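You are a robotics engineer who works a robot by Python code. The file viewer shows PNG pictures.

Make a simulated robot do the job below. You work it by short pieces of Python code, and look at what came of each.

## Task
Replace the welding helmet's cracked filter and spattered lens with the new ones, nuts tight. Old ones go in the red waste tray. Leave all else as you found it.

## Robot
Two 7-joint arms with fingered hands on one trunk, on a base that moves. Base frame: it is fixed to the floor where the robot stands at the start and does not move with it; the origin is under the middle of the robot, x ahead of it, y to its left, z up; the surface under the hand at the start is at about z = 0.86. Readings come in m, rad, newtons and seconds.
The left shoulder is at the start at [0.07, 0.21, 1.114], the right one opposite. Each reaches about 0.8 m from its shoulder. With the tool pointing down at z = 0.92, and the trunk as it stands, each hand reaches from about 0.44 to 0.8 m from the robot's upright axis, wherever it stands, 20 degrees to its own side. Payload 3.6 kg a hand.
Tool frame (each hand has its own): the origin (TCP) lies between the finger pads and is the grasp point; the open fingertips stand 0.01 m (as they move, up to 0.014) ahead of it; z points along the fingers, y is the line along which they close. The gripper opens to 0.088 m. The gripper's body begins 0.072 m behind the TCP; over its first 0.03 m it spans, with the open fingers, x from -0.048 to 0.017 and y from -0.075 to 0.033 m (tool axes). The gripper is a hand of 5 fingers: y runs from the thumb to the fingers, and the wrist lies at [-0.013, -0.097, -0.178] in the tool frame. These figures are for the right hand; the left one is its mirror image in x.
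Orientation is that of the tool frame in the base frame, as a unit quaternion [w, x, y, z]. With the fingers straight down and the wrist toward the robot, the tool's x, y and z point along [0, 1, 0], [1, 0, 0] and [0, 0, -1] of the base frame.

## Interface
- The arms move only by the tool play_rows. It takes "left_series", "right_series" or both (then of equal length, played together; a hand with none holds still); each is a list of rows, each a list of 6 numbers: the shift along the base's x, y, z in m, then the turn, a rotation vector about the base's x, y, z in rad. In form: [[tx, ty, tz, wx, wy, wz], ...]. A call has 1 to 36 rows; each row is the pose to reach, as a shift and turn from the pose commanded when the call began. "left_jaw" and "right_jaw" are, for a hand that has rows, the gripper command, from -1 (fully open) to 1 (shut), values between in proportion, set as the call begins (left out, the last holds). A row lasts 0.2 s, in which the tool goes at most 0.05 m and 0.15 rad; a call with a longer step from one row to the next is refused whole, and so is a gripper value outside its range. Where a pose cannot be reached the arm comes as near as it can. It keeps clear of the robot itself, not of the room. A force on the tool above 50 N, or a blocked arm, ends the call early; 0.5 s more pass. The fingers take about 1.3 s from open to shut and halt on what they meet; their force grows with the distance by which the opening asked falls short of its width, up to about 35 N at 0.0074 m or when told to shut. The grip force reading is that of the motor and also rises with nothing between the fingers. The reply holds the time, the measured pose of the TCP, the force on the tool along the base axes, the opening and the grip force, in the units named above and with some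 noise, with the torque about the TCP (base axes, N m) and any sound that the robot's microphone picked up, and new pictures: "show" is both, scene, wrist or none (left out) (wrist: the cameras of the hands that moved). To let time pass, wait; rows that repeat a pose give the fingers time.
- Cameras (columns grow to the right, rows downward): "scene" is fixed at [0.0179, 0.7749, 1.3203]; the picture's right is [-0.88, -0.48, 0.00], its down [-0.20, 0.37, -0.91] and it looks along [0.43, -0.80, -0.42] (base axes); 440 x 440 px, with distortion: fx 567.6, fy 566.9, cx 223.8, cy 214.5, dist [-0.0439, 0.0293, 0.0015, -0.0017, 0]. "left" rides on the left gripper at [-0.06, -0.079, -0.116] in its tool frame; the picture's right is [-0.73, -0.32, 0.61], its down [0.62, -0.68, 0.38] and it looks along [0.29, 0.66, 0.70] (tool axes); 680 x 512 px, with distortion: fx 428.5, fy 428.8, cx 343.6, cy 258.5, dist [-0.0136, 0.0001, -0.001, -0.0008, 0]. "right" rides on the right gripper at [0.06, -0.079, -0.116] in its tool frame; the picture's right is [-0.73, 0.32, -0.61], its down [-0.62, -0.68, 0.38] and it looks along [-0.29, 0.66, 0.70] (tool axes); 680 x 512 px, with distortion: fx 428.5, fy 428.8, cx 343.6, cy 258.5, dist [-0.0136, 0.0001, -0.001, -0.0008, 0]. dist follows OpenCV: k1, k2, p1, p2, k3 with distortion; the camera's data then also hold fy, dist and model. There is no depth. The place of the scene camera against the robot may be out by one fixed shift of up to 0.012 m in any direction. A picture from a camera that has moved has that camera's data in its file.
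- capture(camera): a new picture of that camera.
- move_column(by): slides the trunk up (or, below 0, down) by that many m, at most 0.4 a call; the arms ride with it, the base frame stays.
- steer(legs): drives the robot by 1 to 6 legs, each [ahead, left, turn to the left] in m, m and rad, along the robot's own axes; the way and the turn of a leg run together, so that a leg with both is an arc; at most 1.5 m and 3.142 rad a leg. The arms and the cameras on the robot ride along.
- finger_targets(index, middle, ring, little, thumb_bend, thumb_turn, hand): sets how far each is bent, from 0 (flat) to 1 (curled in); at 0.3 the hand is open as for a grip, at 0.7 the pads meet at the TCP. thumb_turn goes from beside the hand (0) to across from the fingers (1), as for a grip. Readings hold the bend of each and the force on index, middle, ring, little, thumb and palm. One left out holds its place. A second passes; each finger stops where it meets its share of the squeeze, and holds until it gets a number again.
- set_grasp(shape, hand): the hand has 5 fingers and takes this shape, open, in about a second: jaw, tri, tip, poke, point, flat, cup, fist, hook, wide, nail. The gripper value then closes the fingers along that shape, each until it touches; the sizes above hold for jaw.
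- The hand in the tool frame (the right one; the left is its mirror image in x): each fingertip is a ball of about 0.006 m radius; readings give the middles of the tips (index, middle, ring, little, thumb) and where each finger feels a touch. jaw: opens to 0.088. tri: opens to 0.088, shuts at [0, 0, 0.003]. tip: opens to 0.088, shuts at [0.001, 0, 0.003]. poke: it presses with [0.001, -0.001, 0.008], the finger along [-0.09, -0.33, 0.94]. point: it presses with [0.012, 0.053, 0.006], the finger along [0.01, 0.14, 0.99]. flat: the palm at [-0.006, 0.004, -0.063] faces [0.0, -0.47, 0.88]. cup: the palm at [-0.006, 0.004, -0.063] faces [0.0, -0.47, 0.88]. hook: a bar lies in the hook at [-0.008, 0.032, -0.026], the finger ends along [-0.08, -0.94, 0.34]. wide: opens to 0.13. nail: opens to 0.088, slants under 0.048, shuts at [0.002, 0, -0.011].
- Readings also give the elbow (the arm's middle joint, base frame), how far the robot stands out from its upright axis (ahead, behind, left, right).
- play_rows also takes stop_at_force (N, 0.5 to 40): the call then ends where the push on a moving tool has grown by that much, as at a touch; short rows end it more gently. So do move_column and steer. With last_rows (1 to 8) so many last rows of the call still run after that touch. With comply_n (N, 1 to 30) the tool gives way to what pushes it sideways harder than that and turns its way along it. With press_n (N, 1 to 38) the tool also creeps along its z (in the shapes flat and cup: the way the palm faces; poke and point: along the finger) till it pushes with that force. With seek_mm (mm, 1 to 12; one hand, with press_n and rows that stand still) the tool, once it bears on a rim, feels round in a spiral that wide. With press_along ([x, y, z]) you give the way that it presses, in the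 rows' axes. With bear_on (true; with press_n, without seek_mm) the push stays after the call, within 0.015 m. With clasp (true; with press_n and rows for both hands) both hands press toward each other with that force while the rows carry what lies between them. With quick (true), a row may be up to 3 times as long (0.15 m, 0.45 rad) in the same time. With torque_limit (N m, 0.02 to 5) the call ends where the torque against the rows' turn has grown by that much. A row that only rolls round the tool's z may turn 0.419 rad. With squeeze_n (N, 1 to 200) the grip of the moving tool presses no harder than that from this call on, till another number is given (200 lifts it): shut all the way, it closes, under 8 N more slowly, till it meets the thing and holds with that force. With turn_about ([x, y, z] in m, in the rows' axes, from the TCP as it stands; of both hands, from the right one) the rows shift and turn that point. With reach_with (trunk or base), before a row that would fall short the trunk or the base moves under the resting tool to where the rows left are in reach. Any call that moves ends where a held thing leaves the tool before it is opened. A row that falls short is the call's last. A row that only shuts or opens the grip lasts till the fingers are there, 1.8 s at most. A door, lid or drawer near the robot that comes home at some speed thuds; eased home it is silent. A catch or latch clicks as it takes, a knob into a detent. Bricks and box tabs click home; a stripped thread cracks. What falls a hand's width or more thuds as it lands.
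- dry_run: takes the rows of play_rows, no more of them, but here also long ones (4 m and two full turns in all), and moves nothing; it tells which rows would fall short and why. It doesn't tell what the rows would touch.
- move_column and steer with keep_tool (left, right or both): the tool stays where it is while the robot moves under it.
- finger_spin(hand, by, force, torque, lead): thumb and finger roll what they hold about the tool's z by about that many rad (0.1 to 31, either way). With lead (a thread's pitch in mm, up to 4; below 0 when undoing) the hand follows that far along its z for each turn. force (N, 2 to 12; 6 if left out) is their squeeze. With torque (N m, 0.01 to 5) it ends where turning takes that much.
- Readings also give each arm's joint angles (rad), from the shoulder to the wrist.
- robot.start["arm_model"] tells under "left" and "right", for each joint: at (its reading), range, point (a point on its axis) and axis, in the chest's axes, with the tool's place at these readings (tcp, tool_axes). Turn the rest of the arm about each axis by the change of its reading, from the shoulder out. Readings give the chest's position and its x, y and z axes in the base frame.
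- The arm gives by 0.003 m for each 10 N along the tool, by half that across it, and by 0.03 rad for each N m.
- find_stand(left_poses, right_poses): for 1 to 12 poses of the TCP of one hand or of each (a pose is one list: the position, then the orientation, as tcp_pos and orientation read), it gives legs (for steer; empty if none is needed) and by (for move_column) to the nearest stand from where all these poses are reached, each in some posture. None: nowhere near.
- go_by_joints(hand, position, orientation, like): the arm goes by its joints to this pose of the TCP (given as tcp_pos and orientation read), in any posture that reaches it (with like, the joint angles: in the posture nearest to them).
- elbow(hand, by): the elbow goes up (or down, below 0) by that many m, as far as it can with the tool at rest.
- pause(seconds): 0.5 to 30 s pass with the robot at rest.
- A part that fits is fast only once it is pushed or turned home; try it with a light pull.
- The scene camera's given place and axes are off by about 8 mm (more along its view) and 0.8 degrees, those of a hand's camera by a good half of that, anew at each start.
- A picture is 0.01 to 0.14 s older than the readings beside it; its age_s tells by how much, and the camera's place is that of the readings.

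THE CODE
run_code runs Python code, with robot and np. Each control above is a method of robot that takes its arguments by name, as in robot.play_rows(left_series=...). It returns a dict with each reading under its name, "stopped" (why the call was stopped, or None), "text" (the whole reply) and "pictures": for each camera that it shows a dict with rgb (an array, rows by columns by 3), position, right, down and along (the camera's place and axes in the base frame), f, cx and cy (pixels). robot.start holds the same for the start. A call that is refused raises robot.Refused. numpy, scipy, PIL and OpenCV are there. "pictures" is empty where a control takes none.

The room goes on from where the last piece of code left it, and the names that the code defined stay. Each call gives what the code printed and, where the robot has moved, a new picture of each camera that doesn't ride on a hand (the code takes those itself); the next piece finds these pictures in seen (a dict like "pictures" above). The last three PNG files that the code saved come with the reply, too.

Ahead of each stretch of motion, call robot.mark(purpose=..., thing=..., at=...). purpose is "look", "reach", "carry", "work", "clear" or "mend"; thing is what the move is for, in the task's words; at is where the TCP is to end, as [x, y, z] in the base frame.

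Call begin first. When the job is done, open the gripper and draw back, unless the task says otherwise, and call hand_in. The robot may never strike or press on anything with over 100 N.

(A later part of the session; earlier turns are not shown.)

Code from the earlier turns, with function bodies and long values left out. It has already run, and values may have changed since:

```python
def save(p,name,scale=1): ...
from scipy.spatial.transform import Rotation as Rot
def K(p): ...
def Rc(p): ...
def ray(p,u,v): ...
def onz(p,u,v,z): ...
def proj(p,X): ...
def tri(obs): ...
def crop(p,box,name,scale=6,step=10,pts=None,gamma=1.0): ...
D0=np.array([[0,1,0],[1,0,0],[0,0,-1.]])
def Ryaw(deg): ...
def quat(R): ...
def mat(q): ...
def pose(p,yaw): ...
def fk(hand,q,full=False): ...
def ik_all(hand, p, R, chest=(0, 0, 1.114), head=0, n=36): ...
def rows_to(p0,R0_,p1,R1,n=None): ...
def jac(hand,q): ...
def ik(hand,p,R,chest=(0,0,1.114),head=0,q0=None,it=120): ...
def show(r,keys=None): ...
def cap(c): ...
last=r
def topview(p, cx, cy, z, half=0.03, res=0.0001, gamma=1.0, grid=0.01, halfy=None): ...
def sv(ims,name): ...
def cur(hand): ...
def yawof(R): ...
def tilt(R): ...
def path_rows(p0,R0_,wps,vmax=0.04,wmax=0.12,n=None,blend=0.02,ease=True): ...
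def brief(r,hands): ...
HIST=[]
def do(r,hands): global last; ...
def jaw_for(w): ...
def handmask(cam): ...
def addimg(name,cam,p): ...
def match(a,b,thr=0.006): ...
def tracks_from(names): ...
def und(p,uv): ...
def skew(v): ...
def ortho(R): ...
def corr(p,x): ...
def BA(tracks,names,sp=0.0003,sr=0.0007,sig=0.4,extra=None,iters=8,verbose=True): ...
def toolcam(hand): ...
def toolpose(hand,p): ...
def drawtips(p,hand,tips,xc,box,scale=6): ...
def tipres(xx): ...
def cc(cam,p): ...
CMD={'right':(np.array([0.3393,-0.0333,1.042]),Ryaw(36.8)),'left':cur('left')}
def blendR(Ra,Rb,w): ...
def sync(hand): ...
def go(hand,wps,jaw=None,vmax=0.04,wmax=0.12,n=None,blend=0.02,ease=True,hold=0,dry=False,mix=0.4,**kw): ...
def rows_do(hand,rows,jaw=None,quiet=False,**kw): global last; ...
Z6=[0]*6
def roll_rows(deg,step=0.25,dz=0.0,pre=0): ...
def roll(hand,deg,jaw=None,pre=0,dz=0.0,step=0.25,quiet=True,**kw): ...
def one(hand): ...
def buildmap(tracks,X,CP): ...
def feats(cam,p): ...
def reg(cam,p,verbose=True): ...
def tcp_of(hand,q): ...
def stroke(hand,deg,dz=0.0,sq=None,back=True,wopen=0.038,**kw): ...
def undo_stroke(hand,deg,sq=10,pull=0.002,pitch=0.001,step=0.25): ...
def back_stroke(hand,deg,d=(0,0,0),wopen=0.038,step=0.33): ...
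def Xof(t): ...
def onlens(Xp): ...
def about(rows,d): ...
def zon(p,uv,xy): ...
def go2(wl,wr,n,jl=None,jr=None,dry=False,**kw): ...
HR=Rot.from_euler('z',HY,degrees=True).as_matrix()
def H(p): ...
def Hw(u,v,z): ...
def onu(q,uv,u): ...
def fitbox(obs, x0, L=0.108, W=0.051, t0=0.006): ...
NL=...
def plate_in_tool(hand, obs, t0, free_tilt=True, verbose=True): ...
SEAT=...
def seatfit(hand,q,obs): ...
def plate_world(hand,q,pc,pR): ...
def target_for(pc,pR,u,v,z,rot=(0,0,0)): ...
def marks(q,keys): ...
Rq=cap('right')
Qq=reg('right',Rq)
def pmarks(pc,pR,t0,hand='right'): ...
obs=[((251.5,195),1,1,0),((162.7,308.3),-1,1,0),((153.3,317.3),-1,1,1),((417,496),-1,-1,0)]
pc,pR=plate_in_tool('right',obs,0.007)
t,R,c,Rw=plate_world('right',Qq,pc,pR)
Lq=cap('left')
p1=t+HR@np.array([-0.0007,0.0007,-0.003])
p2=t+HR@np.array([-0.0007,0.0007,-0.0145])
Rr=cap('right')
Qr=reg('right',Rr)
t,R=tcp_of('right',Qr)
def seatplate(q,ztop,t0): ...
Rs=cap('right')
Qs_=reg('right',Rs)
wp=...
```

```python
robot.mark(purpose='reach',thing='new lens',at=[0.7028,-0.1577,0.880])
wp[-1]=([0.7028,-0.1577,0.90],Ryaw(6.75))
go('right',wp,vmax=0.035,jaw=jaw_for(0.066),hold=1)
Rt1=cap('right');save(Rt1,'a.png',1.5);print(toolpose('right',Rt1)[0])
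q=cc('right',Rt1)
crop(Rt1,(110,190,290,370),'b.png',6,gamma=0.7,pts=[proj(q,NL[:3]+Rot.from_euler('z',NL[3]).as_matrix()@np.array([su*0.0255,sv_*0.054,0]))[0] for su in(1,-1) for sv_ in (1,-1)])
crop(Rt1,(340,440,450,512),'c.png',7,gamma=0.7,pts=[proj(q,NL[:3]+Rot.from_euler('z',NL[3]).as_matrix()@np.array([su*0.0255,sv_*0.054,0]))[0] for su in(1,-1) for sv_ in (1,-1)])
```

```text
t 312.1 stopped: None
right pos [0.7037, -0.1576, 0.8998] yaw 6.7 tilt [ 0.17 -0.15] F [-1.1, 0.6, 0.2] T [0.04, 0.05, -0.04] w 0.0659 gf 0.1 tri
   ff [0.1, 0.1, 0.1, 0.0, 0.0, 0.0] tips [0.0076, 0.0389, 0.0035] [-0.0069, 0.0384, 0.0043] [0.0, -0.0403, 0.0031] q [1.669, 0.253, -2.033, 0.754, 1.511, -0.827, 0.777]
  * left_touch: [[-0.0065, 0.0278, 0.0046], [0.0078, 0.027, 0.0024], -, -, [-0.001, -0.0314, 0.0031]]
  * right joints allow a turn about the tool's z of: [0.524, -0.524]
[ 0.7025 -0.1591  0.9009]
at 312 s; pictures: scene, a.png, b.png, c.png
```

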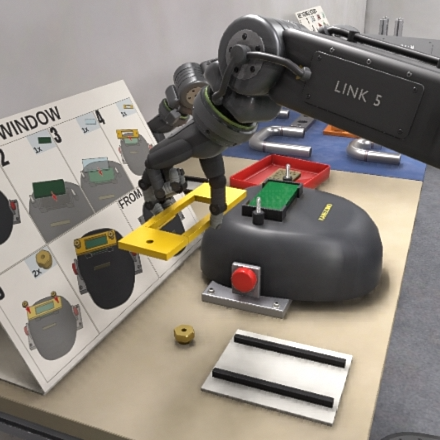

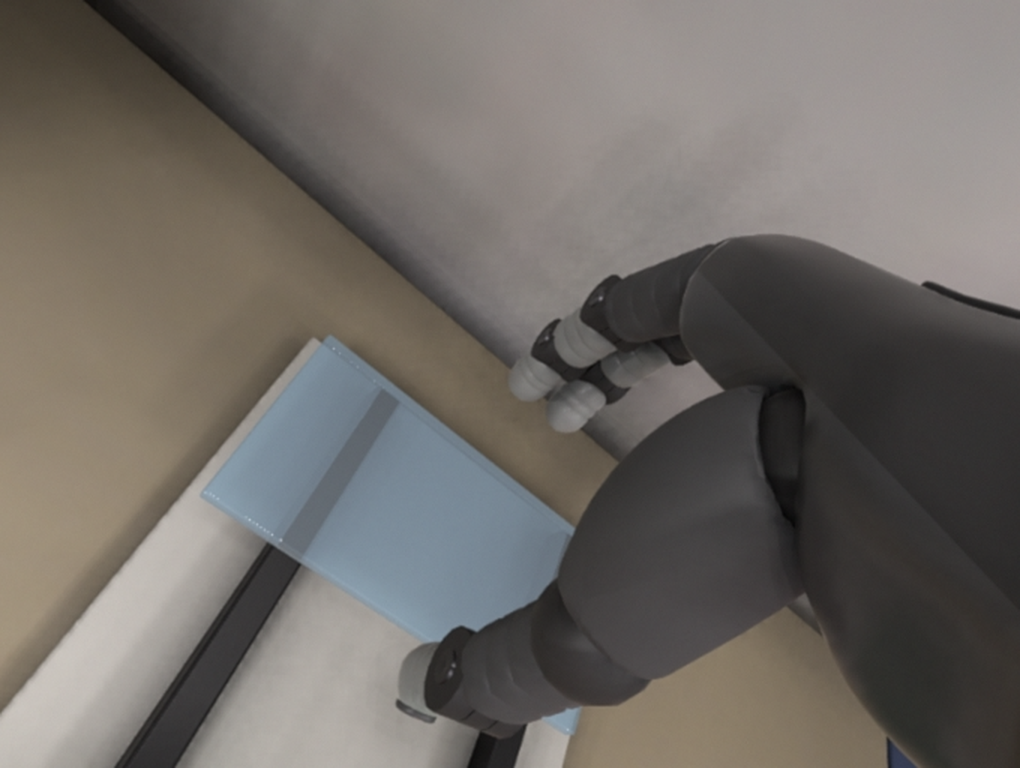

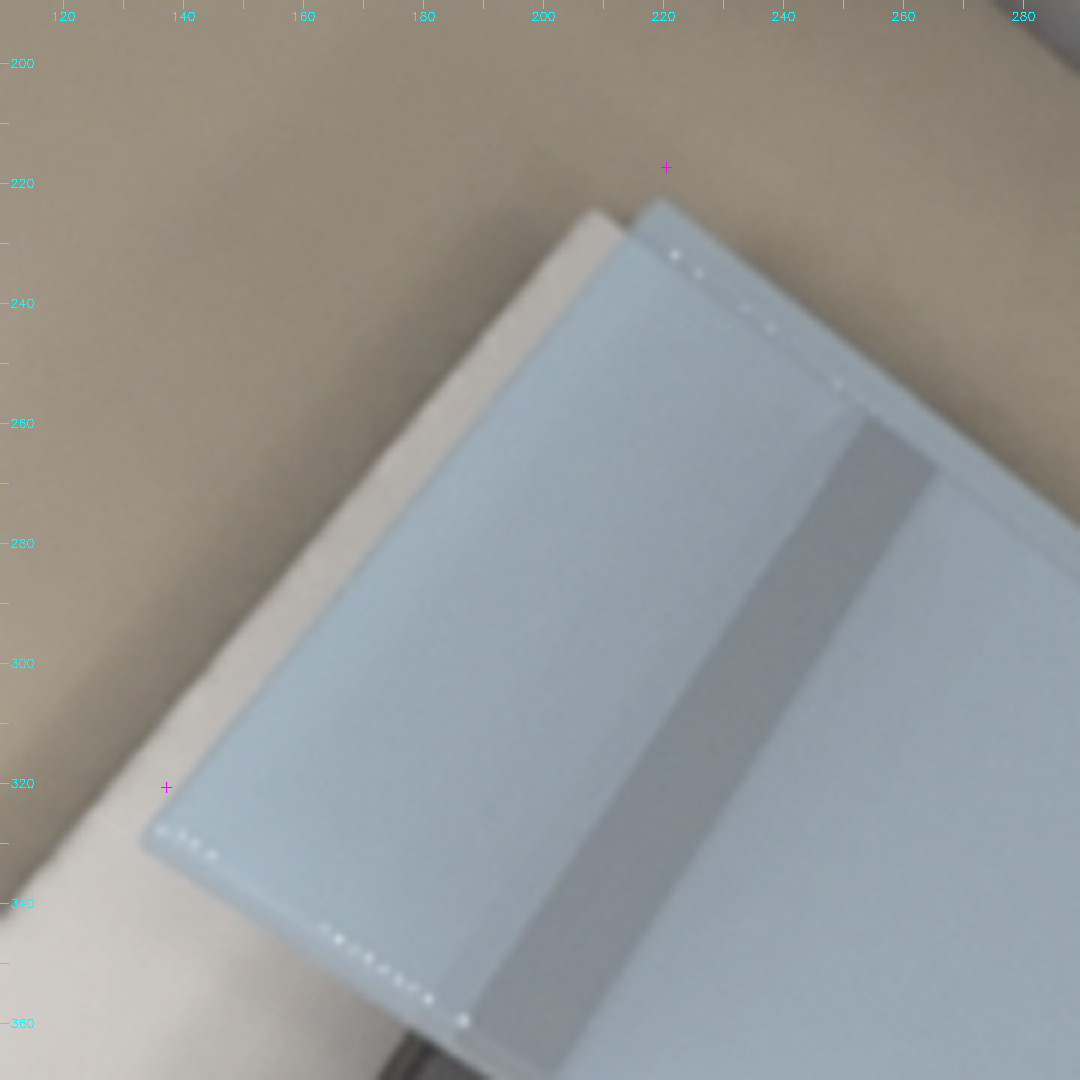

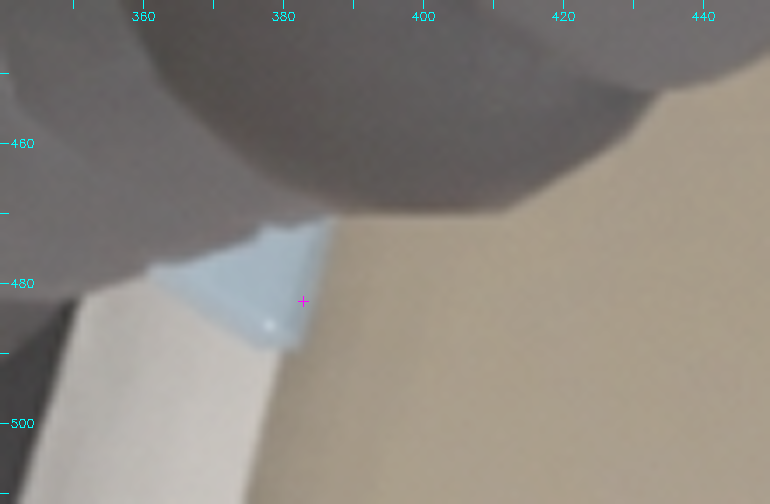

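```python
obs=[((219.7,222),1,1,0),((135.2,325.8),-1,1,0),((132.5,330.3),-1,1,1),((382,489.5),-1,-1,0),((376.5,489.5),-1,-1,1)]
pc,pR=plate_in_tool('right',obs,0.003,free_tilt=False)
t,R=toolpose('right',Rt1);c=t+R@pc;print(c,yawof(R),tilt(R))
CMD['right']=(t,R)
Rt=Ryaw(6.75);tt=c-Rt@np.array([0,-0.001,0.0017]);print(tt)
go('right',[(tt,Rt)],vmax=0.006,mix=0,hold=2)
Rt2=cap('right');print(toolpose('right',Rt2)[0])
crop(Rt2,(130,170,310,350),'b.png',6,gamma=0.7,pts=pmarks(np.array([0,-0.001,0.0017]),D0.T,0.003))
crop(Rt2,(360,440,470,512),'c.png',7,gamma=0.7,pts=pmarks(np.array([0,-0.001,0.0017]),D0.T,0.003))
```

```text
in tool (mm) [ 0.65 -1.41 22.69] +- [0.08 0.09 0.19] rot deg [ 0.    0.   -0.29] +- [0.06 0.06 0.07] res [ 0.1  0.1 -0.2  0.9  0.  -1.  -0.1 -0.1  0.2 -0.   0.   0. ]
[ 0.7011 -0.1586  0.8782] 6.799990224789848 [ 0.1705 -0.0793]
[ 0.702  -0.1585  0.8799]
t 314.0 stopped: None
right pos [0.7022, -0.1566, 0.8775] yaw 6.7 tilt [ 0.17 -0.15] F [0.5, -0.7, -0.8] T [0.0, 0.04, -0.04] w 0.0659 gf 0.1 tri
   ff [0.0, 0.1, 0.0, 0.1, 0.0, 0.1] tips [0.0076, 0.0389, 0.0035] [-0.0069, 0.0384, 0.0043] [0.0, -0.0403, 0.0031] q [1.642, 0.243, -2.077, 0.749, 1.518, -0.782, 0.805]
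  * left_mean force: [-0.15, -0.03, -0.86]
  * left_touch: [[-0.0076, 0.027, 0.0037], [0.0082, 0.0268, 0.0032], -, -, [0.0, -0.0306, 0.0031]]
  * right_mean force: [0.0, 0.31, 0.16]
  * right joints allow a turn about the tool's z of: [0.524, -0.524]
[ 0.7015 -0.1578  0.8777]
at 314 s; pictures: scene, b.png, c.png
```

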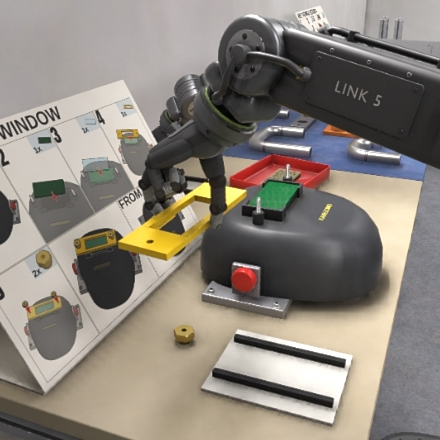

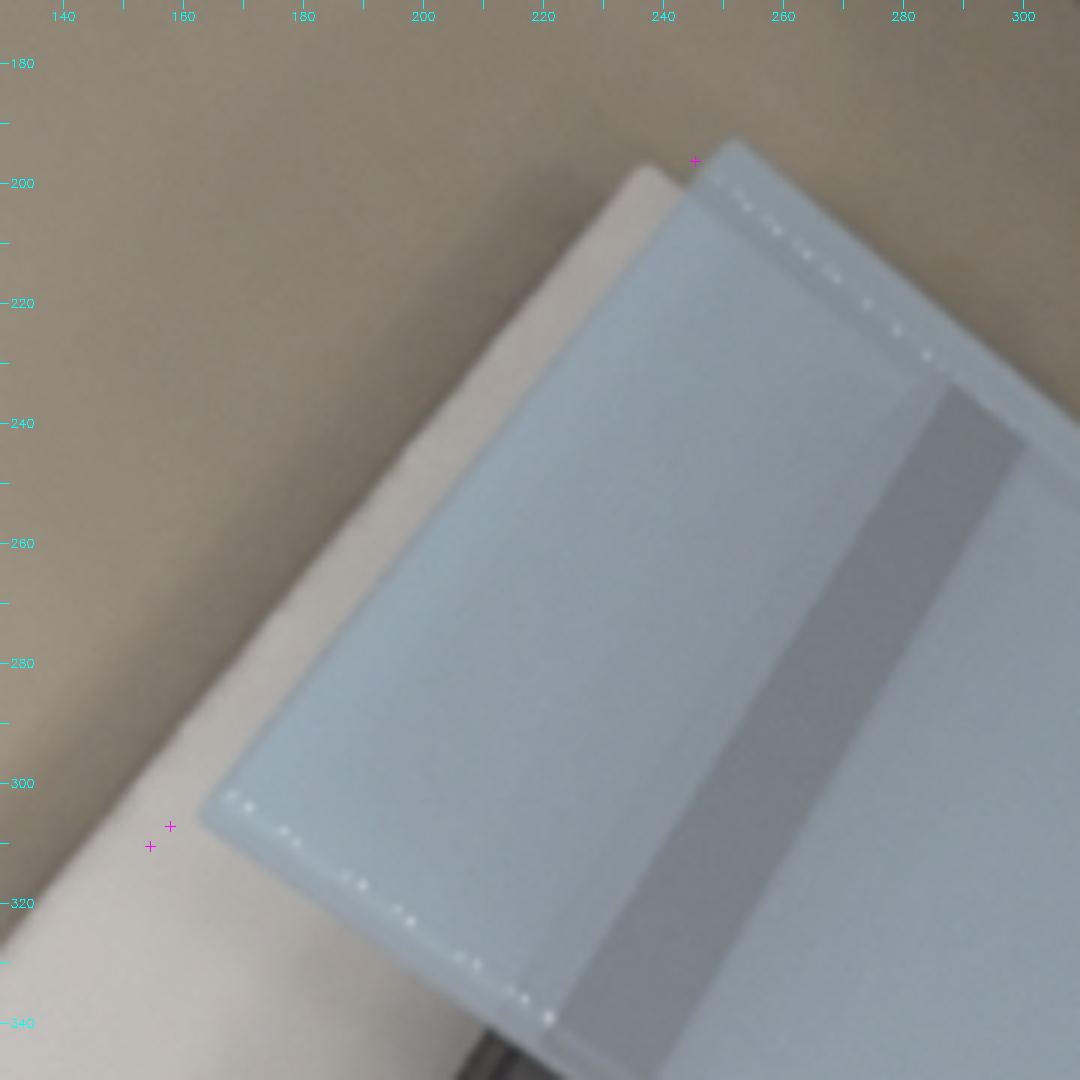

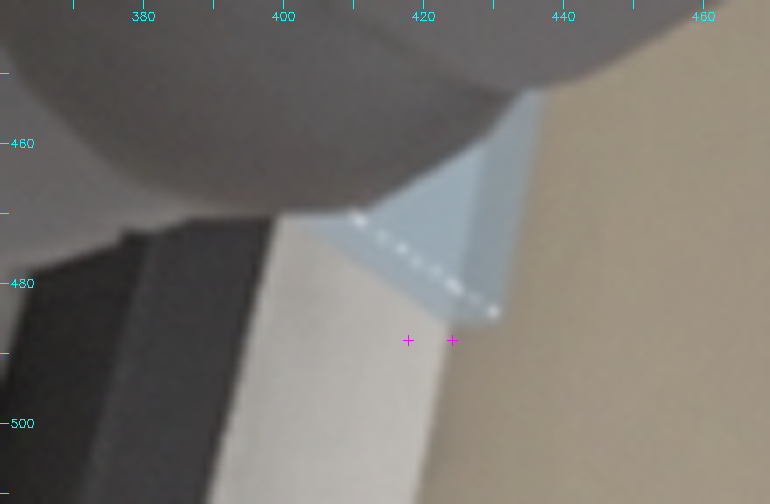

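```python
obs=[((251.8,191.8),1,1,0),((165.6,300.5),-1,1,0),((162.2,305.7),-1,1,1),((431.2,485.5),-1,-1,0),((424,486),-1,-1,1)]
pc,pR=plate_in_tool('right',obs,0.003,free_tilt=False)
tz=np.array([[h['right_fingertips'][i][2] for i in (0,1,4)] for h in HIST[-40:] if h['right_shape']=='tri' and h['right_gripper_width']<0.05]);print(tz.mean(0))
tz=np.array([[h['right_touch'][i][2] for i in (0,1,4)] for h in HIST[-40:] if h['right_shape']=='tri' and h.get('right_touch') and h['right_touch'][1]]);print(tz.mean(0))
```

```text
in tool (mm) [-0.62  0.28 -0.7 ] +- [0.07 0.08 0.15] rot deg [-0.    0.01 -0.26] +- [0.06 0.06 0.07] res [ 0.3  0.  -0.1  0.9 -0.1 -0.9 -0.4  0.1  0.4 -0.3 -0.   0.1]
[0.0035 0.0033 0.0029]
Traceback (most recent call last):
  File "code72", line 5, in <module>
    tz=np.array([[h['right_touch'][i][2] for i in (0,1,4)] for h in HIST[-40:] if h['right_shape']=='tri' and h.get('right_touch') and h['right_touch'][1]]);print(tz.mean(0))
                  ~~~~~~~~~~~~~~~~~~~^^^
TypeError: 'NoneType' object is not subscriptable
at 314 s; pictures: none, as the robot has not moved
```

```python
p0,R0_=CMD['right']
go('right',[(p0+HR@np.array([0.0005,-0.0005,0.0023]),R0_)],n=2,ease=False,mix=0,hold=2)
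Rt3=cap('right')
crop(Rt3,(130,170,310,350),'b.png',6,gamma=0.7,pts=pmarks(np.array([0,-0.0002,0.0017]),D0.T,0.003))
crop(Rt3,(360,440,470,512),'c.png',7,gamma=0.7,pts=pmarks(np.array([0,-0.0002,0.0017]),D0.T,0.003))
```

```text
t 314.9 stopped: None
right pos [0.7027, -0.1577, 0.8815] yaw 6.7 tilt [ 0.17 -0.15] F [0.6, 0.3, -0.4] T [-0.01, -0.04, 0.02] w 0.0659 gf 0.1 tri
   ff [0.0, 0.0, 0.1, 0.0, 0.0, 0.0] tips [0.0076, 0.0389, 0.0035] [-0.0069, 0.0384, 0.0043] [0.0, -0.0403, 0.0031] q [1.646, 0.246, -2.073, 0.75, 1.518, -0.787, 0.799]
  * left_mean force: [0.02, -0.31, -0.69]
  * left_touch: [[-0.0069, 0.0273, 0.0039], [0.0083, 0.0269, 0.0027], -, -, [-0.0008, -0.0311, 0.0028]]
  * right_mean force: [0.18, -0.21, -0.04]
  * right joints allow a turn about the tool's z of: [0.524, -0.524]
at 315 s; pictures: scene, b.png, c.png
```

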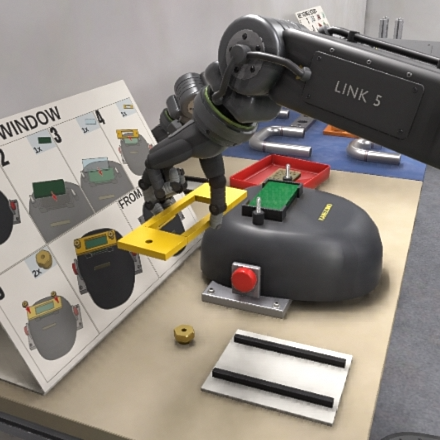

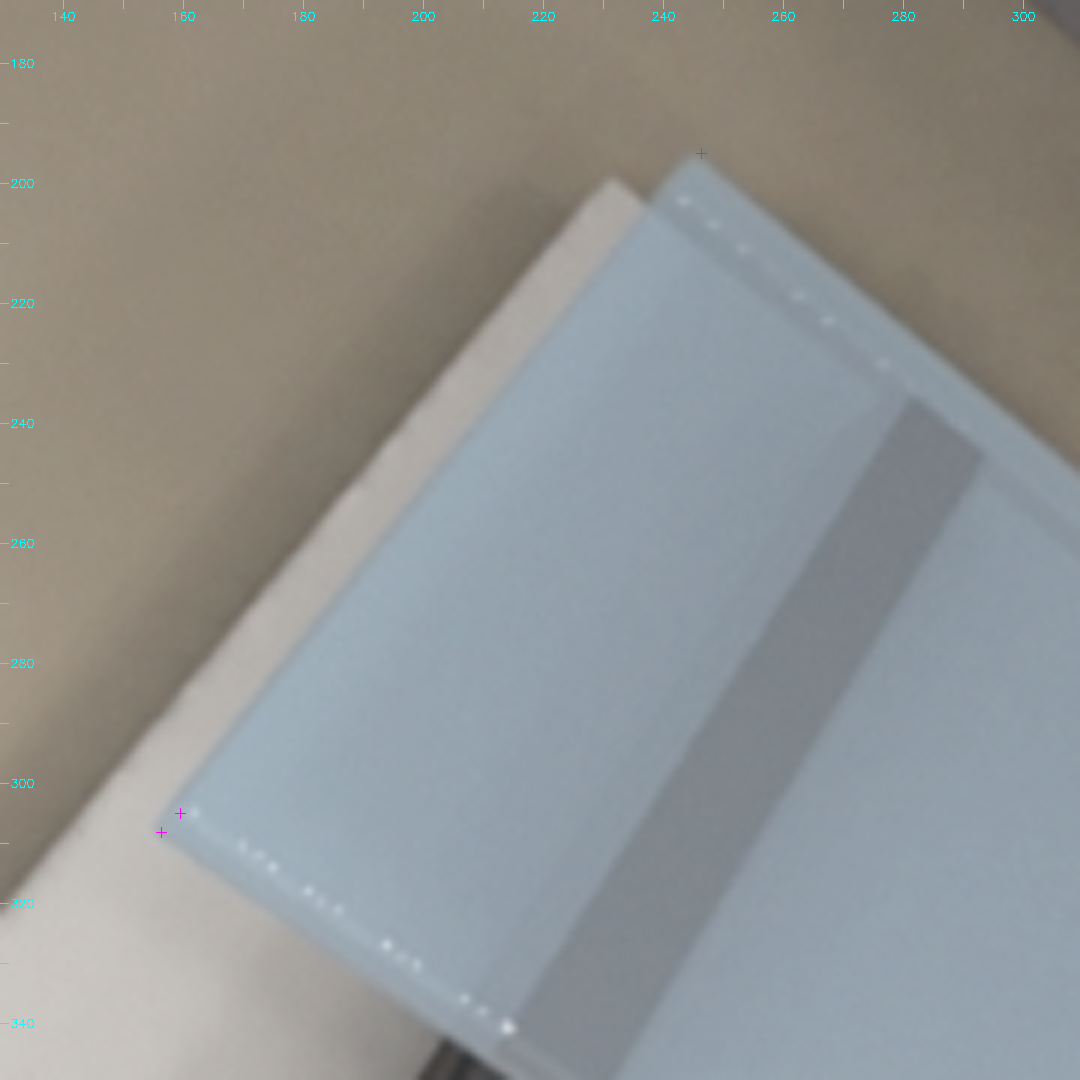

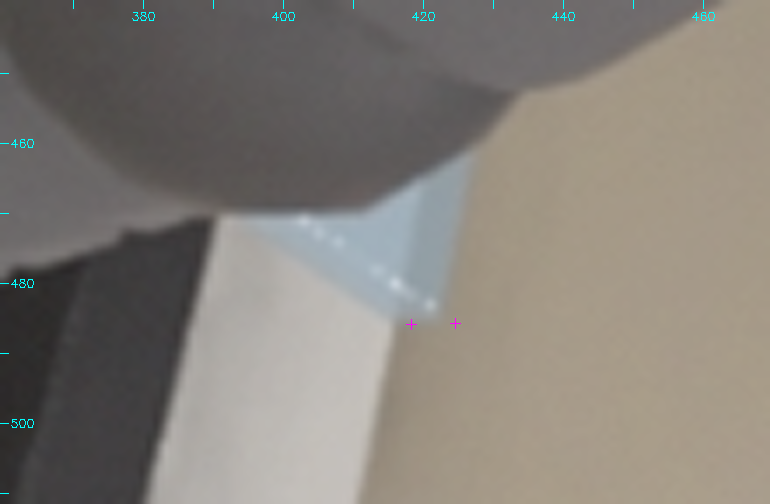

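```python
r=rows_do('right',[Z6,Z6],jaw=1,squeeze_n=7.5)
Ru=cap('right')
robot.mark(purpose='carry',thing='new lens',at=[0.3345,0.0425,0.985])
if 0.04<r['right_gripper_width']<0.053 and r['right_gripper_force']>5:
    p0,R0_=CMD['right']
    go('right',[(p0+[0,0,0.02],R0_)],vmax=0.008,mix=0.2)
Rv=cap('right');save(Rv,'a.png',1.5)
crop(Rv,(130,170,310,350),'b.png',6,gamma=0.7,pts=pmarks(np.array([0,-0.0002,0.002]),D0.T,0.003))
crop(Rv,(360,440,470,512),'c.png',7,gamma=0.7,pts=pmarks(np.array([0,-0.0002,0.002]),D0.T,0.003))
```

```text
t 316.6 stopped: None
right pos [0.7028, -0.1576, 0.8815] yaw 6.7 tilt [ 0.17 -0.15] F [-0.5, -0.6, -0.4] T [0.02, 0.0, -0.02] w 0.0457 gf 8.0 tri
   ff [3.8, 3.8, 0.0, 0.0, 7.4, 0.0] tips [0.0071, 0.0282, 0.0039] [-0.0072, 0.0285, 0.0028] [0.0005, -0.0311, 0.003] q [1.646, 0.246, -2.073, 0.75, 1.518, -0.787, 0.799]
  * left_mean force: [-0.12, -0.08, -0.35]
  * left_touch: [[-0.0077, 0.0278, 0.0041], [0.0083, 0.0271, 0.0033], -, -, [0.0001, -0.0317, 0.0028]]
  * right_mean force: [-0.03, 0.02, -0.02]
  * right_touch: [[0.0066, 0.0234, 0.0036], [-0.0072, 0.0242, 0.0026], -, -, [-0.0001, -0.027, 0.0029]]
  * right joints allow a turn about the tool's z of: [0.524, -0.524]
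t 318.1 stopped: None
right pos [0.7035, -0.1583, 0.8998] yaw 6.7 tilt [ 0.17 -0.15] F [-0.3, 0.5, -0.4] T [-0.01, -0.01, 0.0] w 0.0456 gf 7.6 tri
   ff [3.6, 3.6, 0.0, 0.0, 7.2, 0.0] tips [0.0082, 0.0276, 0.0041] [-0.0084, 0.0272, 0.0033] [0.0005, -0.0311, 0.003] q [1.676, 0.253, -2.053, 0.761, 1.525, -0.82, 0.784]
  * left_touch: [[-0.0066, 0.0271, 0.0044], [0.0077, 0.027, 0.0027], -, -, [0.0006, -0.0311, 0.0027]]
  * right_touch: [[0.0085, 0.0242, 0.0037], [-0.0089, 0.0245, 0.0032], -, -, [0.0002, -0.027, 0.0032]]
  * right joints allow a turn about the tool's z of: [0.524, -0.524]
at 318 s; pictures: scene, a.png, b.png, c.png
```

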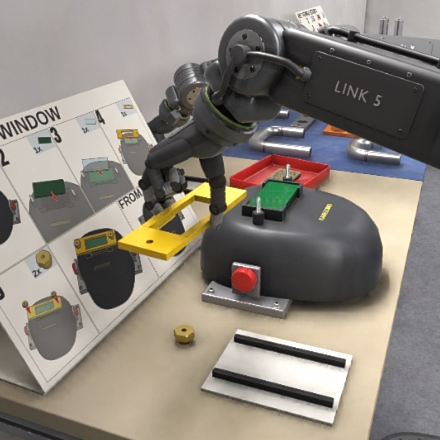

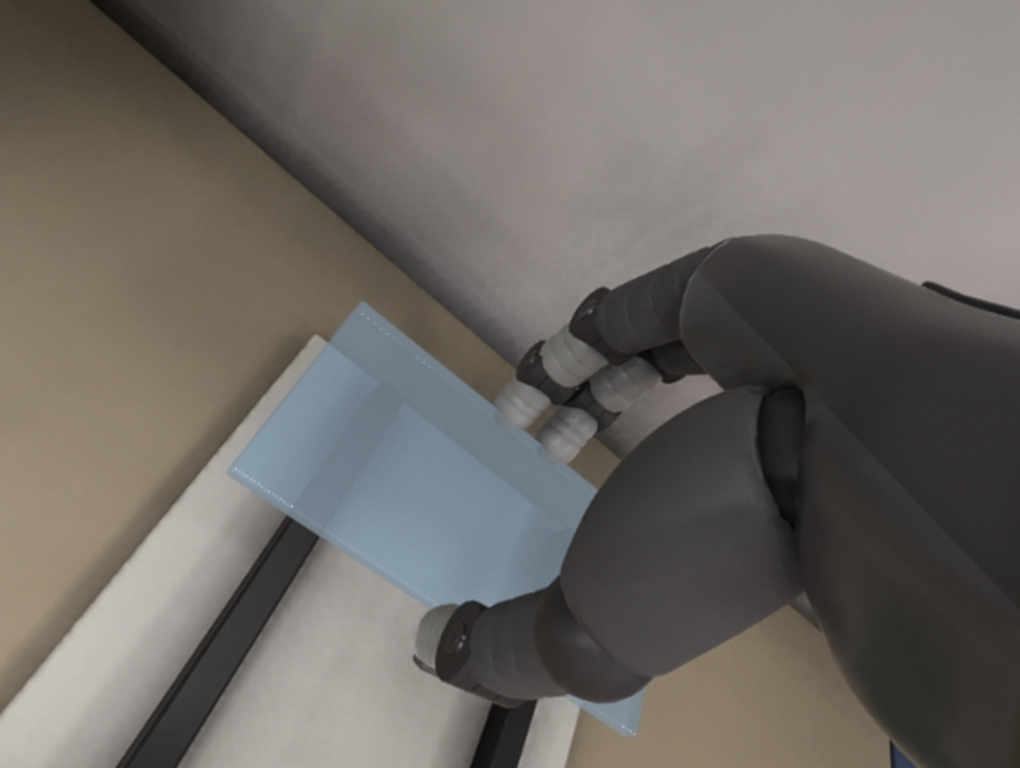

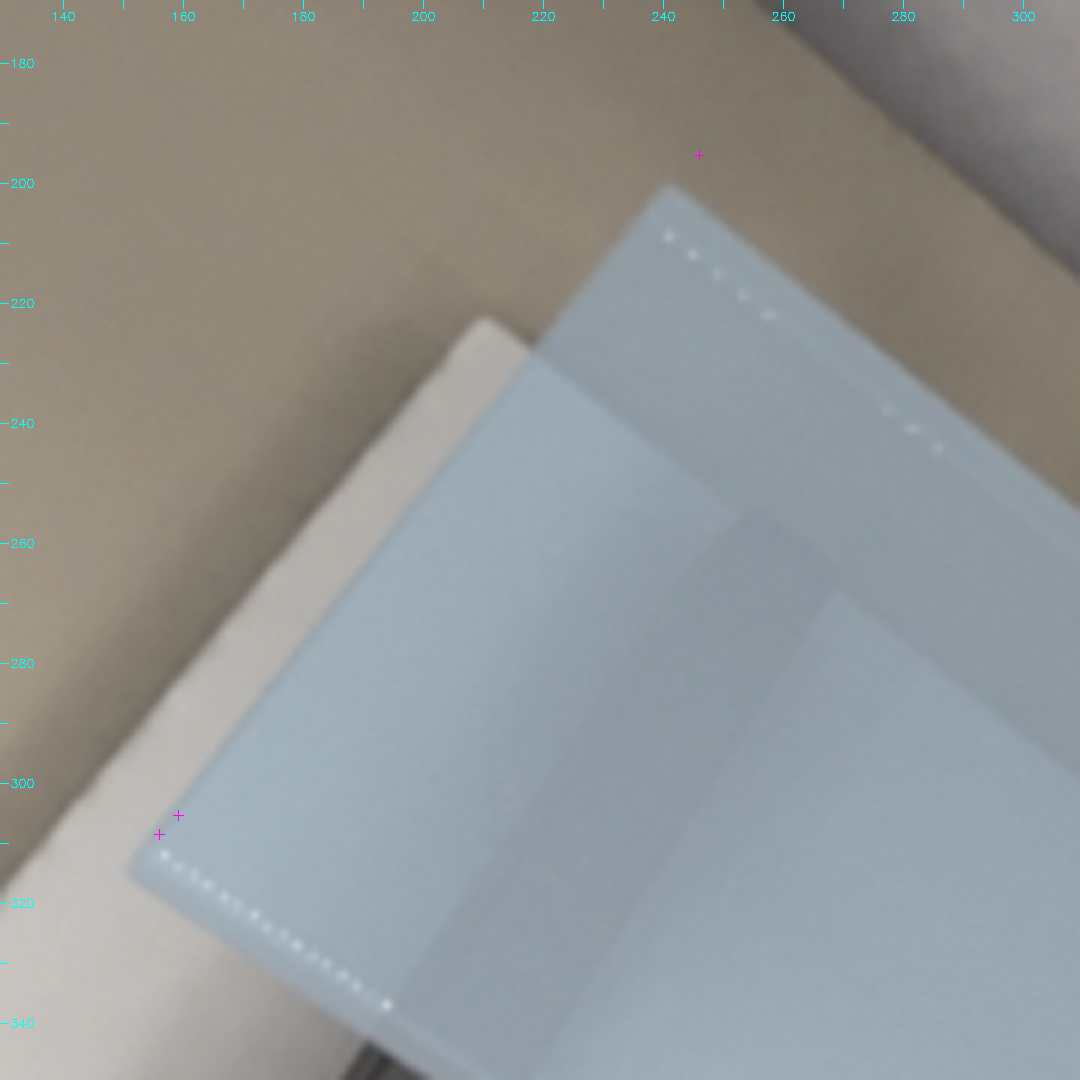

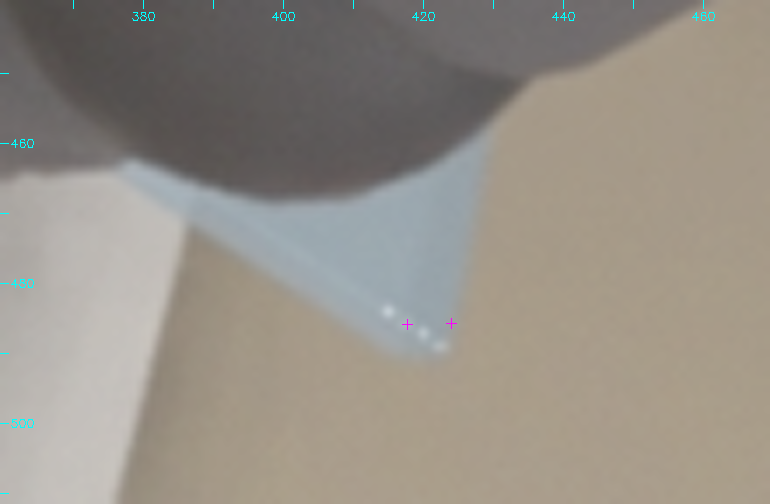

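```python
obs=[((241,199.5),1,1,0),((153.8,309.3),-1,1,0),((150.2,315.2),-1,1,1),((423.7,490.3),-1,-1,0),((416.5,490.7),-1,-1,1)]
pc,pR=plate_in_tool('right',obs,0.003)
tt,Rt=target_for(pc,pR,0.1,0,1006)
print(H(tt),yawof(Rt),tilt(Rt))
wp=[([0.68,-0.16,0.95],Ryaw(6.7)),([0.52,-0.13,1.035],Ryaw(6.6)),(tt+[0.012,-0.02,0.028],Rt),(tt+[0,0,0.012],Rt),(tt,Rt)]
p0,R0_=CMD['right']
rows=path_rows(p0,R0_,wp[:4],vmax=0.028,blend=0.015);e=np.array(rows[-1]);rows+=[list(e+[0,0,-d,0,0,0]) for d in (0.005,0.009,0.012,0.012)]
r=rows_do('right',rows);CMD['right']=(tt,Rt)
Rw1=cap('right');Qw=reg('right',Rw1);plate_world('right',Qw,pc,pR)
crop(Rw1,(95,160,305,390),'b.png',5,gamma=0.55,pts=marks(Qw,SEAT)+pmarks(pc,pR,0.003))
crop(Rw1,(290,420,510,512),'c.png',5,gamma=0.55,pts=marks(Qw,SEAT)+pmarks(pc,pR,0.003))
print(last['right_elbow'],last['chest position'])
```

```text
in tool (mm) [ 0.41 -2.12  2.28] +- [0.09 0.16 0.23] rot deg [-0.22  1.15  0.2 ] +- [0.37 0.48 0.15] res [-0.2 -0.  -0.1  1.2  0.2 -1.3 -0.4  0.1  0.5 -0.  -0.1  0.3]
[   2.17   -0.42 1008.33] 6.3505257933744845 [1.1214 0.3498]
t 323.3 stopped: None
right pos [0.3338, 0.0423, 1.0073] yaw 6.5 tilt [1.03 0.46] F [0.3, -0.1, -0.1] T [-0.02, -0.03, 0.01] w 0.0455 gf 7.1 tri
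   ff [3.7, 3.5, 0.0, 0.0, 7.1, 0.0] tips [0.0069, 0.0282, 0.003] [-0.0064, 0.0277, 0.0027] [0.0005, -0.0311, 0.003] q [2.14, -0.066, -1.838, 1.77, 1.445, -1.407, 1.969]
  * left_touch: [[-0.0074, 0.0274, 0.0039], [0.0074, 0.0276, 0.0031], -, -, [-0.0002, -0.0311, 0.0033]]
  * right_touch: [[0.007, 0.0245, 0.0032], [-0.0076, 0.0247, 0.0034], -, -, [-0.0002, -0.0267, 0.0029]]
  * right joints allow a turn about the tool's z of: [0.349, -2.618]
reg n 143 med 0.32 corr [ 0.5 -0.1  0.  -0.1 -0.2 -0.9]
TCP [   1.07    0.55 1007.1 ] yaw 6.57 | plate [  -1.      0.97 1004.78] rot vs seat (deg) [0.13 0.07 0.22]
[0.2993, -0.257, 1.2776] [-0.0577, -0.1744, 1.1166]
at 323 s; pictures: scene, b.png, c.png
```

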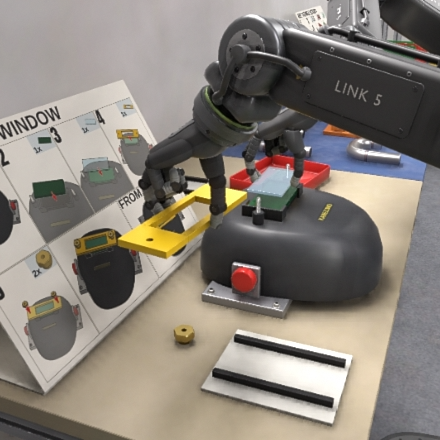

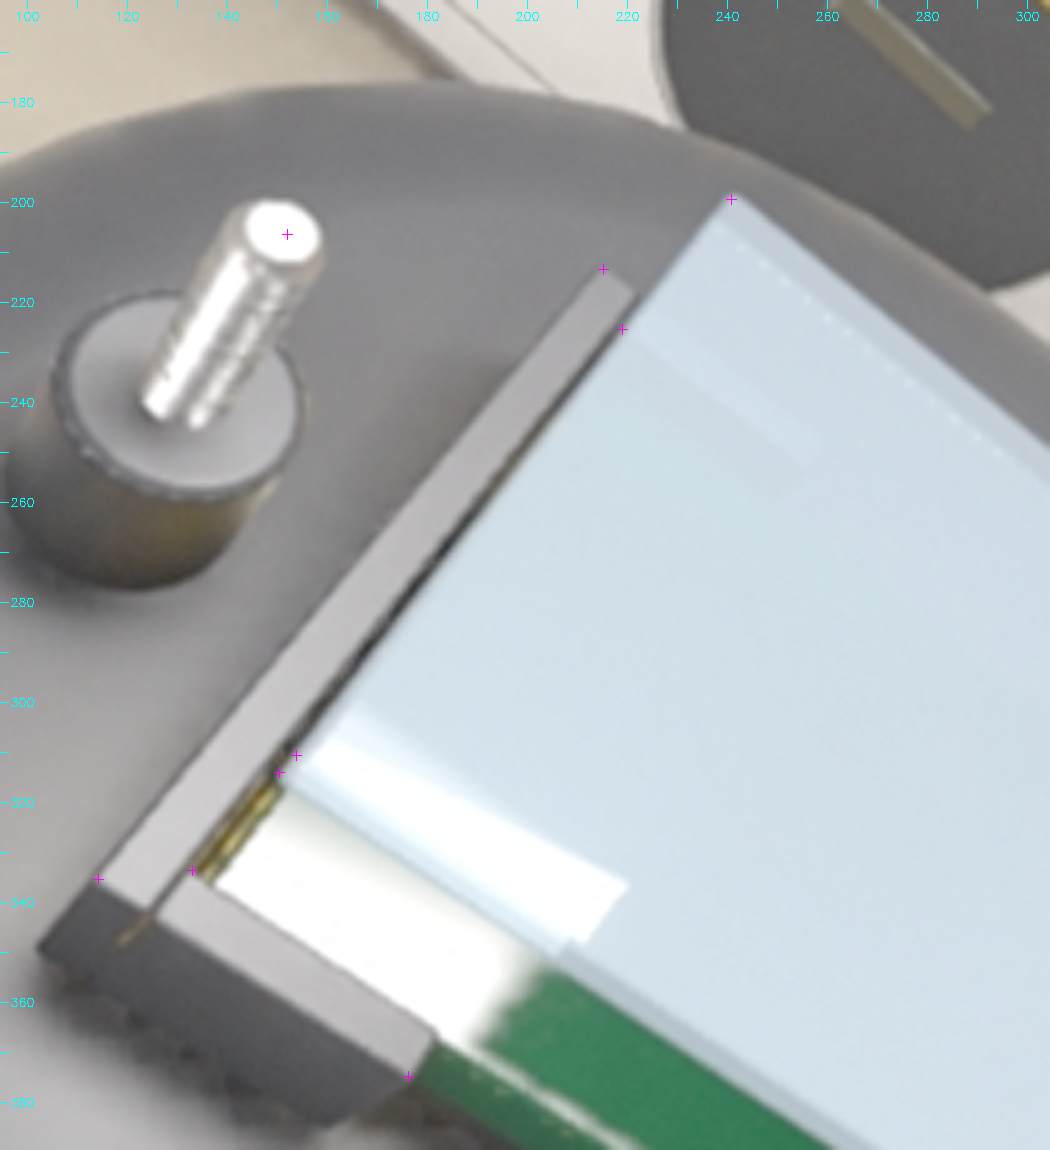

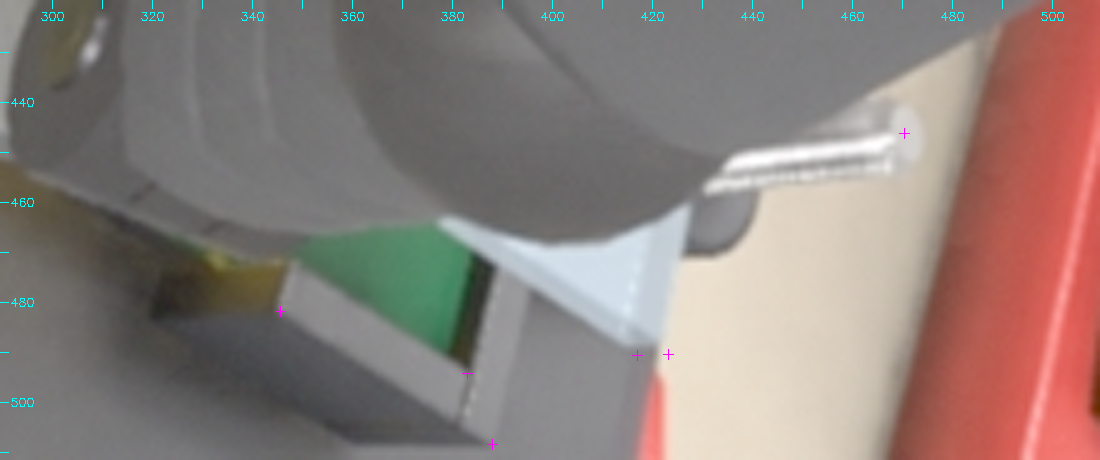

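```python
r=do(robot.elbow(hand='right',by=0.03),['right']);print(r['right_elbow'],r['chest position'])
Rw2=cap('right');Qw=reg('right',Rw2);plate_world('right',Qw,pc,pR)
crop(Rw2,(95,160,305,390),'b.png',5,gamma=0.55,pts=marks(Qw,SEAT)+pmarks(pc,pR,0.003))
crop(Rw2,(290,420,510,512),'c.png',5,gamma=0.55,pts=marks(Qw,SEAT)+pmarks(pc,pR,0.003))
```

```text
t 324.3 stopped: None
right pos [0.3343, 0.0422, 1.0071] yaw 6.6 tilt [1.03 0.47] F [0.7, 0.0, -0.9] T [-0.01, 0.0, 0.01] w 0.0459 gf 7.6 tri
   ff [3.8, 3.3, 0.0, 0.0, 7.1, 0.0] tips [0.0069, 0.0282, 0.003] [-0.0064, 0.0277, 0.0027] [0.0015, -0.0309, 0.0025] q [2.271, -0.112, -1.948, 1.77, 1.553, -1.26, 1.981]
  * left_touch: [[-0.0076, 0.0268, 0.0042], [0.0069, 0.0268, 0.003], -, -, [-0.0001, -0.0317, 0.0027]]
  * right_touch: [[0.0069, 0.024, 0.0028], [-0.0068, 0.0237, 0.0026], -, -, [0.0005, -0.0274, 0.003]]
[0.2747, -0.2478, 1.302] [-0.0571, -0.1753, 1.1178]
reg n 153 med 0.31 corr [ 0.1 -0.3  0.4  0.1 -1.  -0.1]
TCP [   1.72    0.36 1006.98] yaw 6.54 | plate [  -0.36    0.78 1004.66] rot vs seat (deg) [0.15 0.18 0.19]
at 324 s; pictures: scene, b.png, c.png
```

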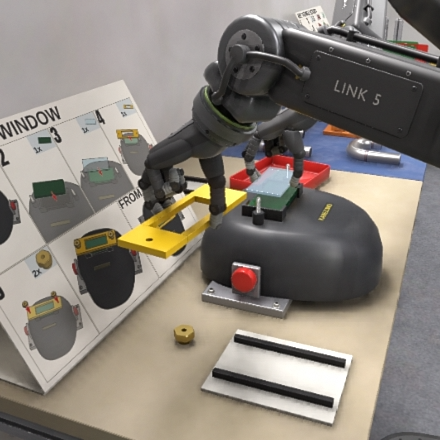

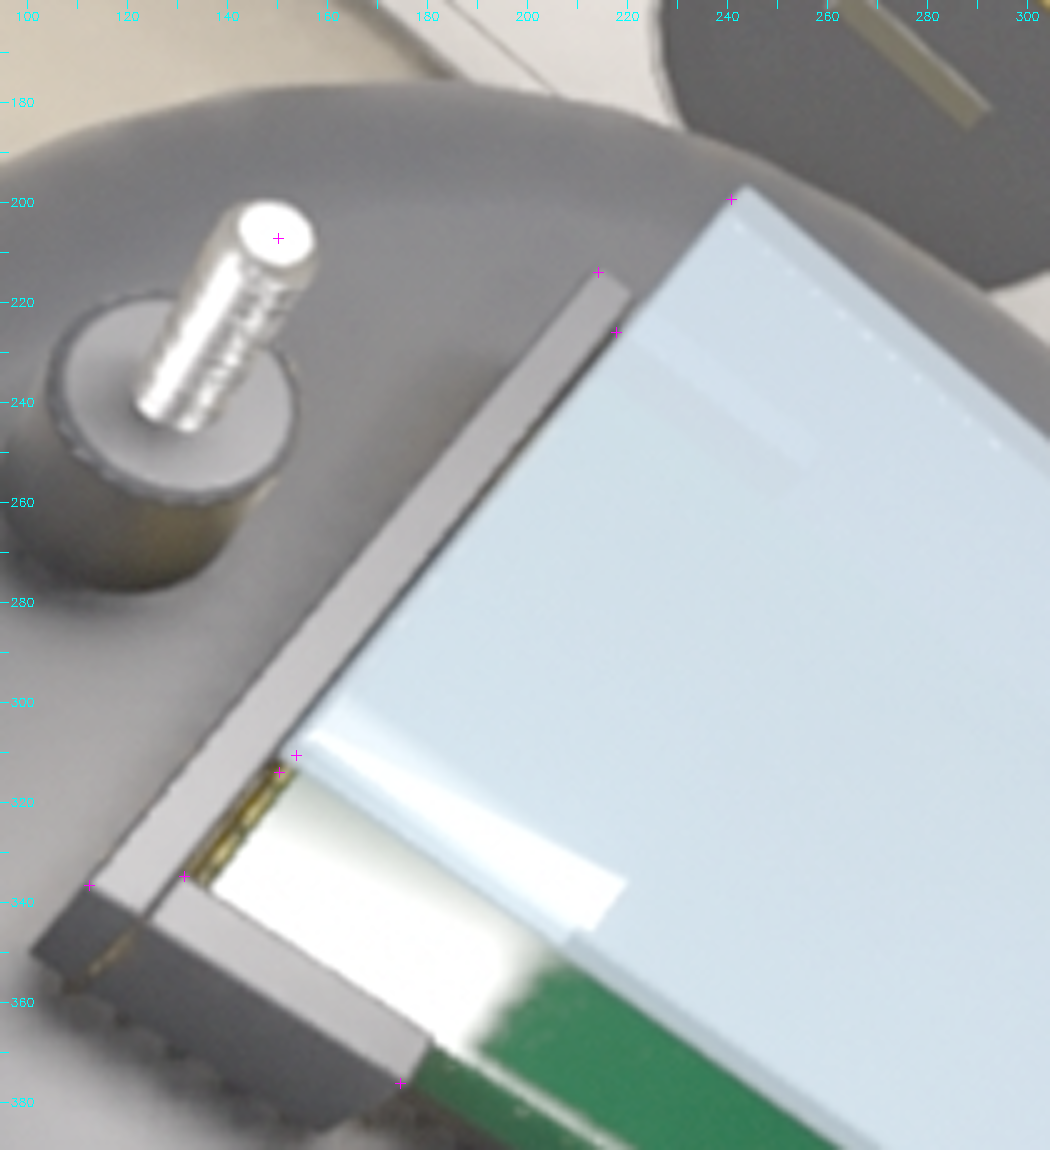

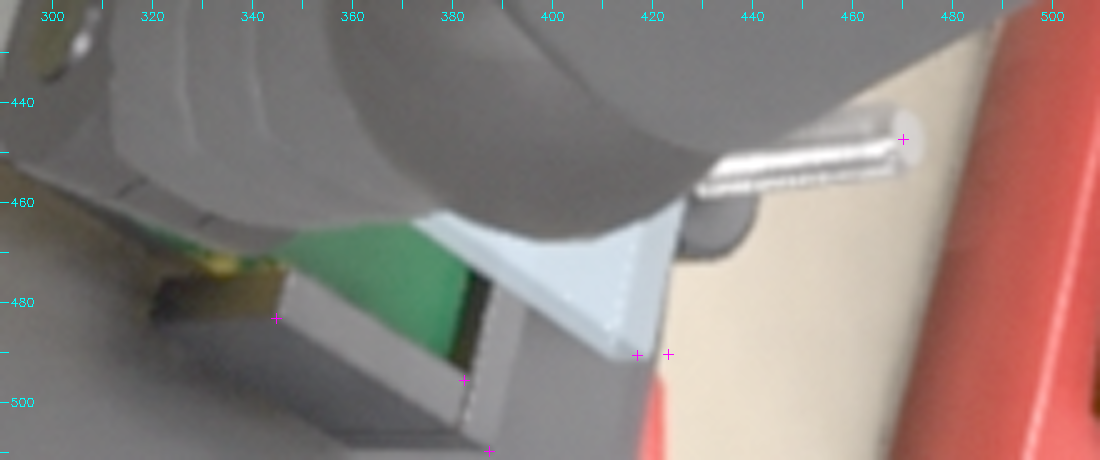

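```python
obs=[((243.7,196.3),1,1,0),((153.6,305.5),-1,1,0),((150,311),-1,1,1),((420.3,491.7),-1,-1,0),((413,492),-1,-1,1)]
pc,pR=plate_in_tool('right',obs,0.003)
t,R,c,Rw=plate_world('right',Qw,pc,pR);CMD['right']=(t,R)
tt,Rt=target_for(pc,pR,0.1,0,988.0);print(H(tt),yawof(Rt),tilt(Rt))
go('right',[(tt+[0,0,0.008],Rt),(tt,Rt)],vmax=0.003,blend=0.002,mix=0,hold=2)
Rw3=cap('right');Qw=reg('right',Rw3);plate_world('right',Qw,pc,pR)
crop(Rw3,(95,140,305,370),'b.png',5,gamma=0.55,pts=marks(Qw,SEAT)+pmarks(pc,pR,0.003))
crop(Rw3,(330,420,550,512),'c.png',5,gamma=0.55,pts=marks(Qw,SEAT)+pmarks(pc,pR,0.003))
```

```text
in tool (mm) [ 0.78 -2.19  1.92] +- [0.09 0.16 0.23] rot deg [ 0.49  0.13 -0.56] +- [0.38 0.49 0.16] res [-0.2 -0.  -0.1  1.1  0.3 -1.2 -0.5  0.2  0.5 -0.1  0.1  0. ]
TCP [   1.72    0.36 1006.98] yaw 6.54 | plate [  -0.45    1.15 1005.02] rot vs seat (deg) [ 0.86 -0.84 -0.57]
[  2.3   -0.74 989.93] 7.110761491157144 [ 0.187  -0.4682]
t 326.4 stopped: None
right pos [0.3365, 0.0435, 0.9916] yaw 7.2 tilt [ 0.68 -0.44] F [0.3, 0.2, -0.4] T [0.01, -0.03, 0.01] w 0.0452 gf 7.2 tri
   ff [3.9, 3.2, 0.0, 0.0, 7.1, 0.0] tips [0.0069, 0.0282, 0.003] [-0.0064, 0.0277, 0.0027] [-0.0006, -0.0312, 0.0021] q [2.098, -0.075, -1.85, 1.768, 1.412, -1.408, 1.969]
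  * left_mean force: [0.17, 0.05, -0.53]
  * left_touch: [[-0.0081, 0.0267, 0.0046], [0.0069, 0.027, 0.003], -, -, [0.0004, -0.0304, 0.0024]]
  * right_mean force: [0.04, 0.52, -0.59]
  * right_touch: [[0.0075, 0.0237, 0.0031], [-0.0072, 0.0238, 0.0032], -, -, [-0.0001, -0.0268, 0.0031]]
  * right joints allow a turn about the tool's z of: [0.349, -2.618]
reg n 130 med 0.31 corr [-0.4  0.2  1.1 -2.3 -2.  -1.4]
TCP [  2.57   0.39 991.84] yaw 7.07 | plate [  0.38   1.13 989.89] rot vs seat (deg) [ 0.02 -0.31 -0.05]
at 326 s; pictures: scene, b.png, c.png
```

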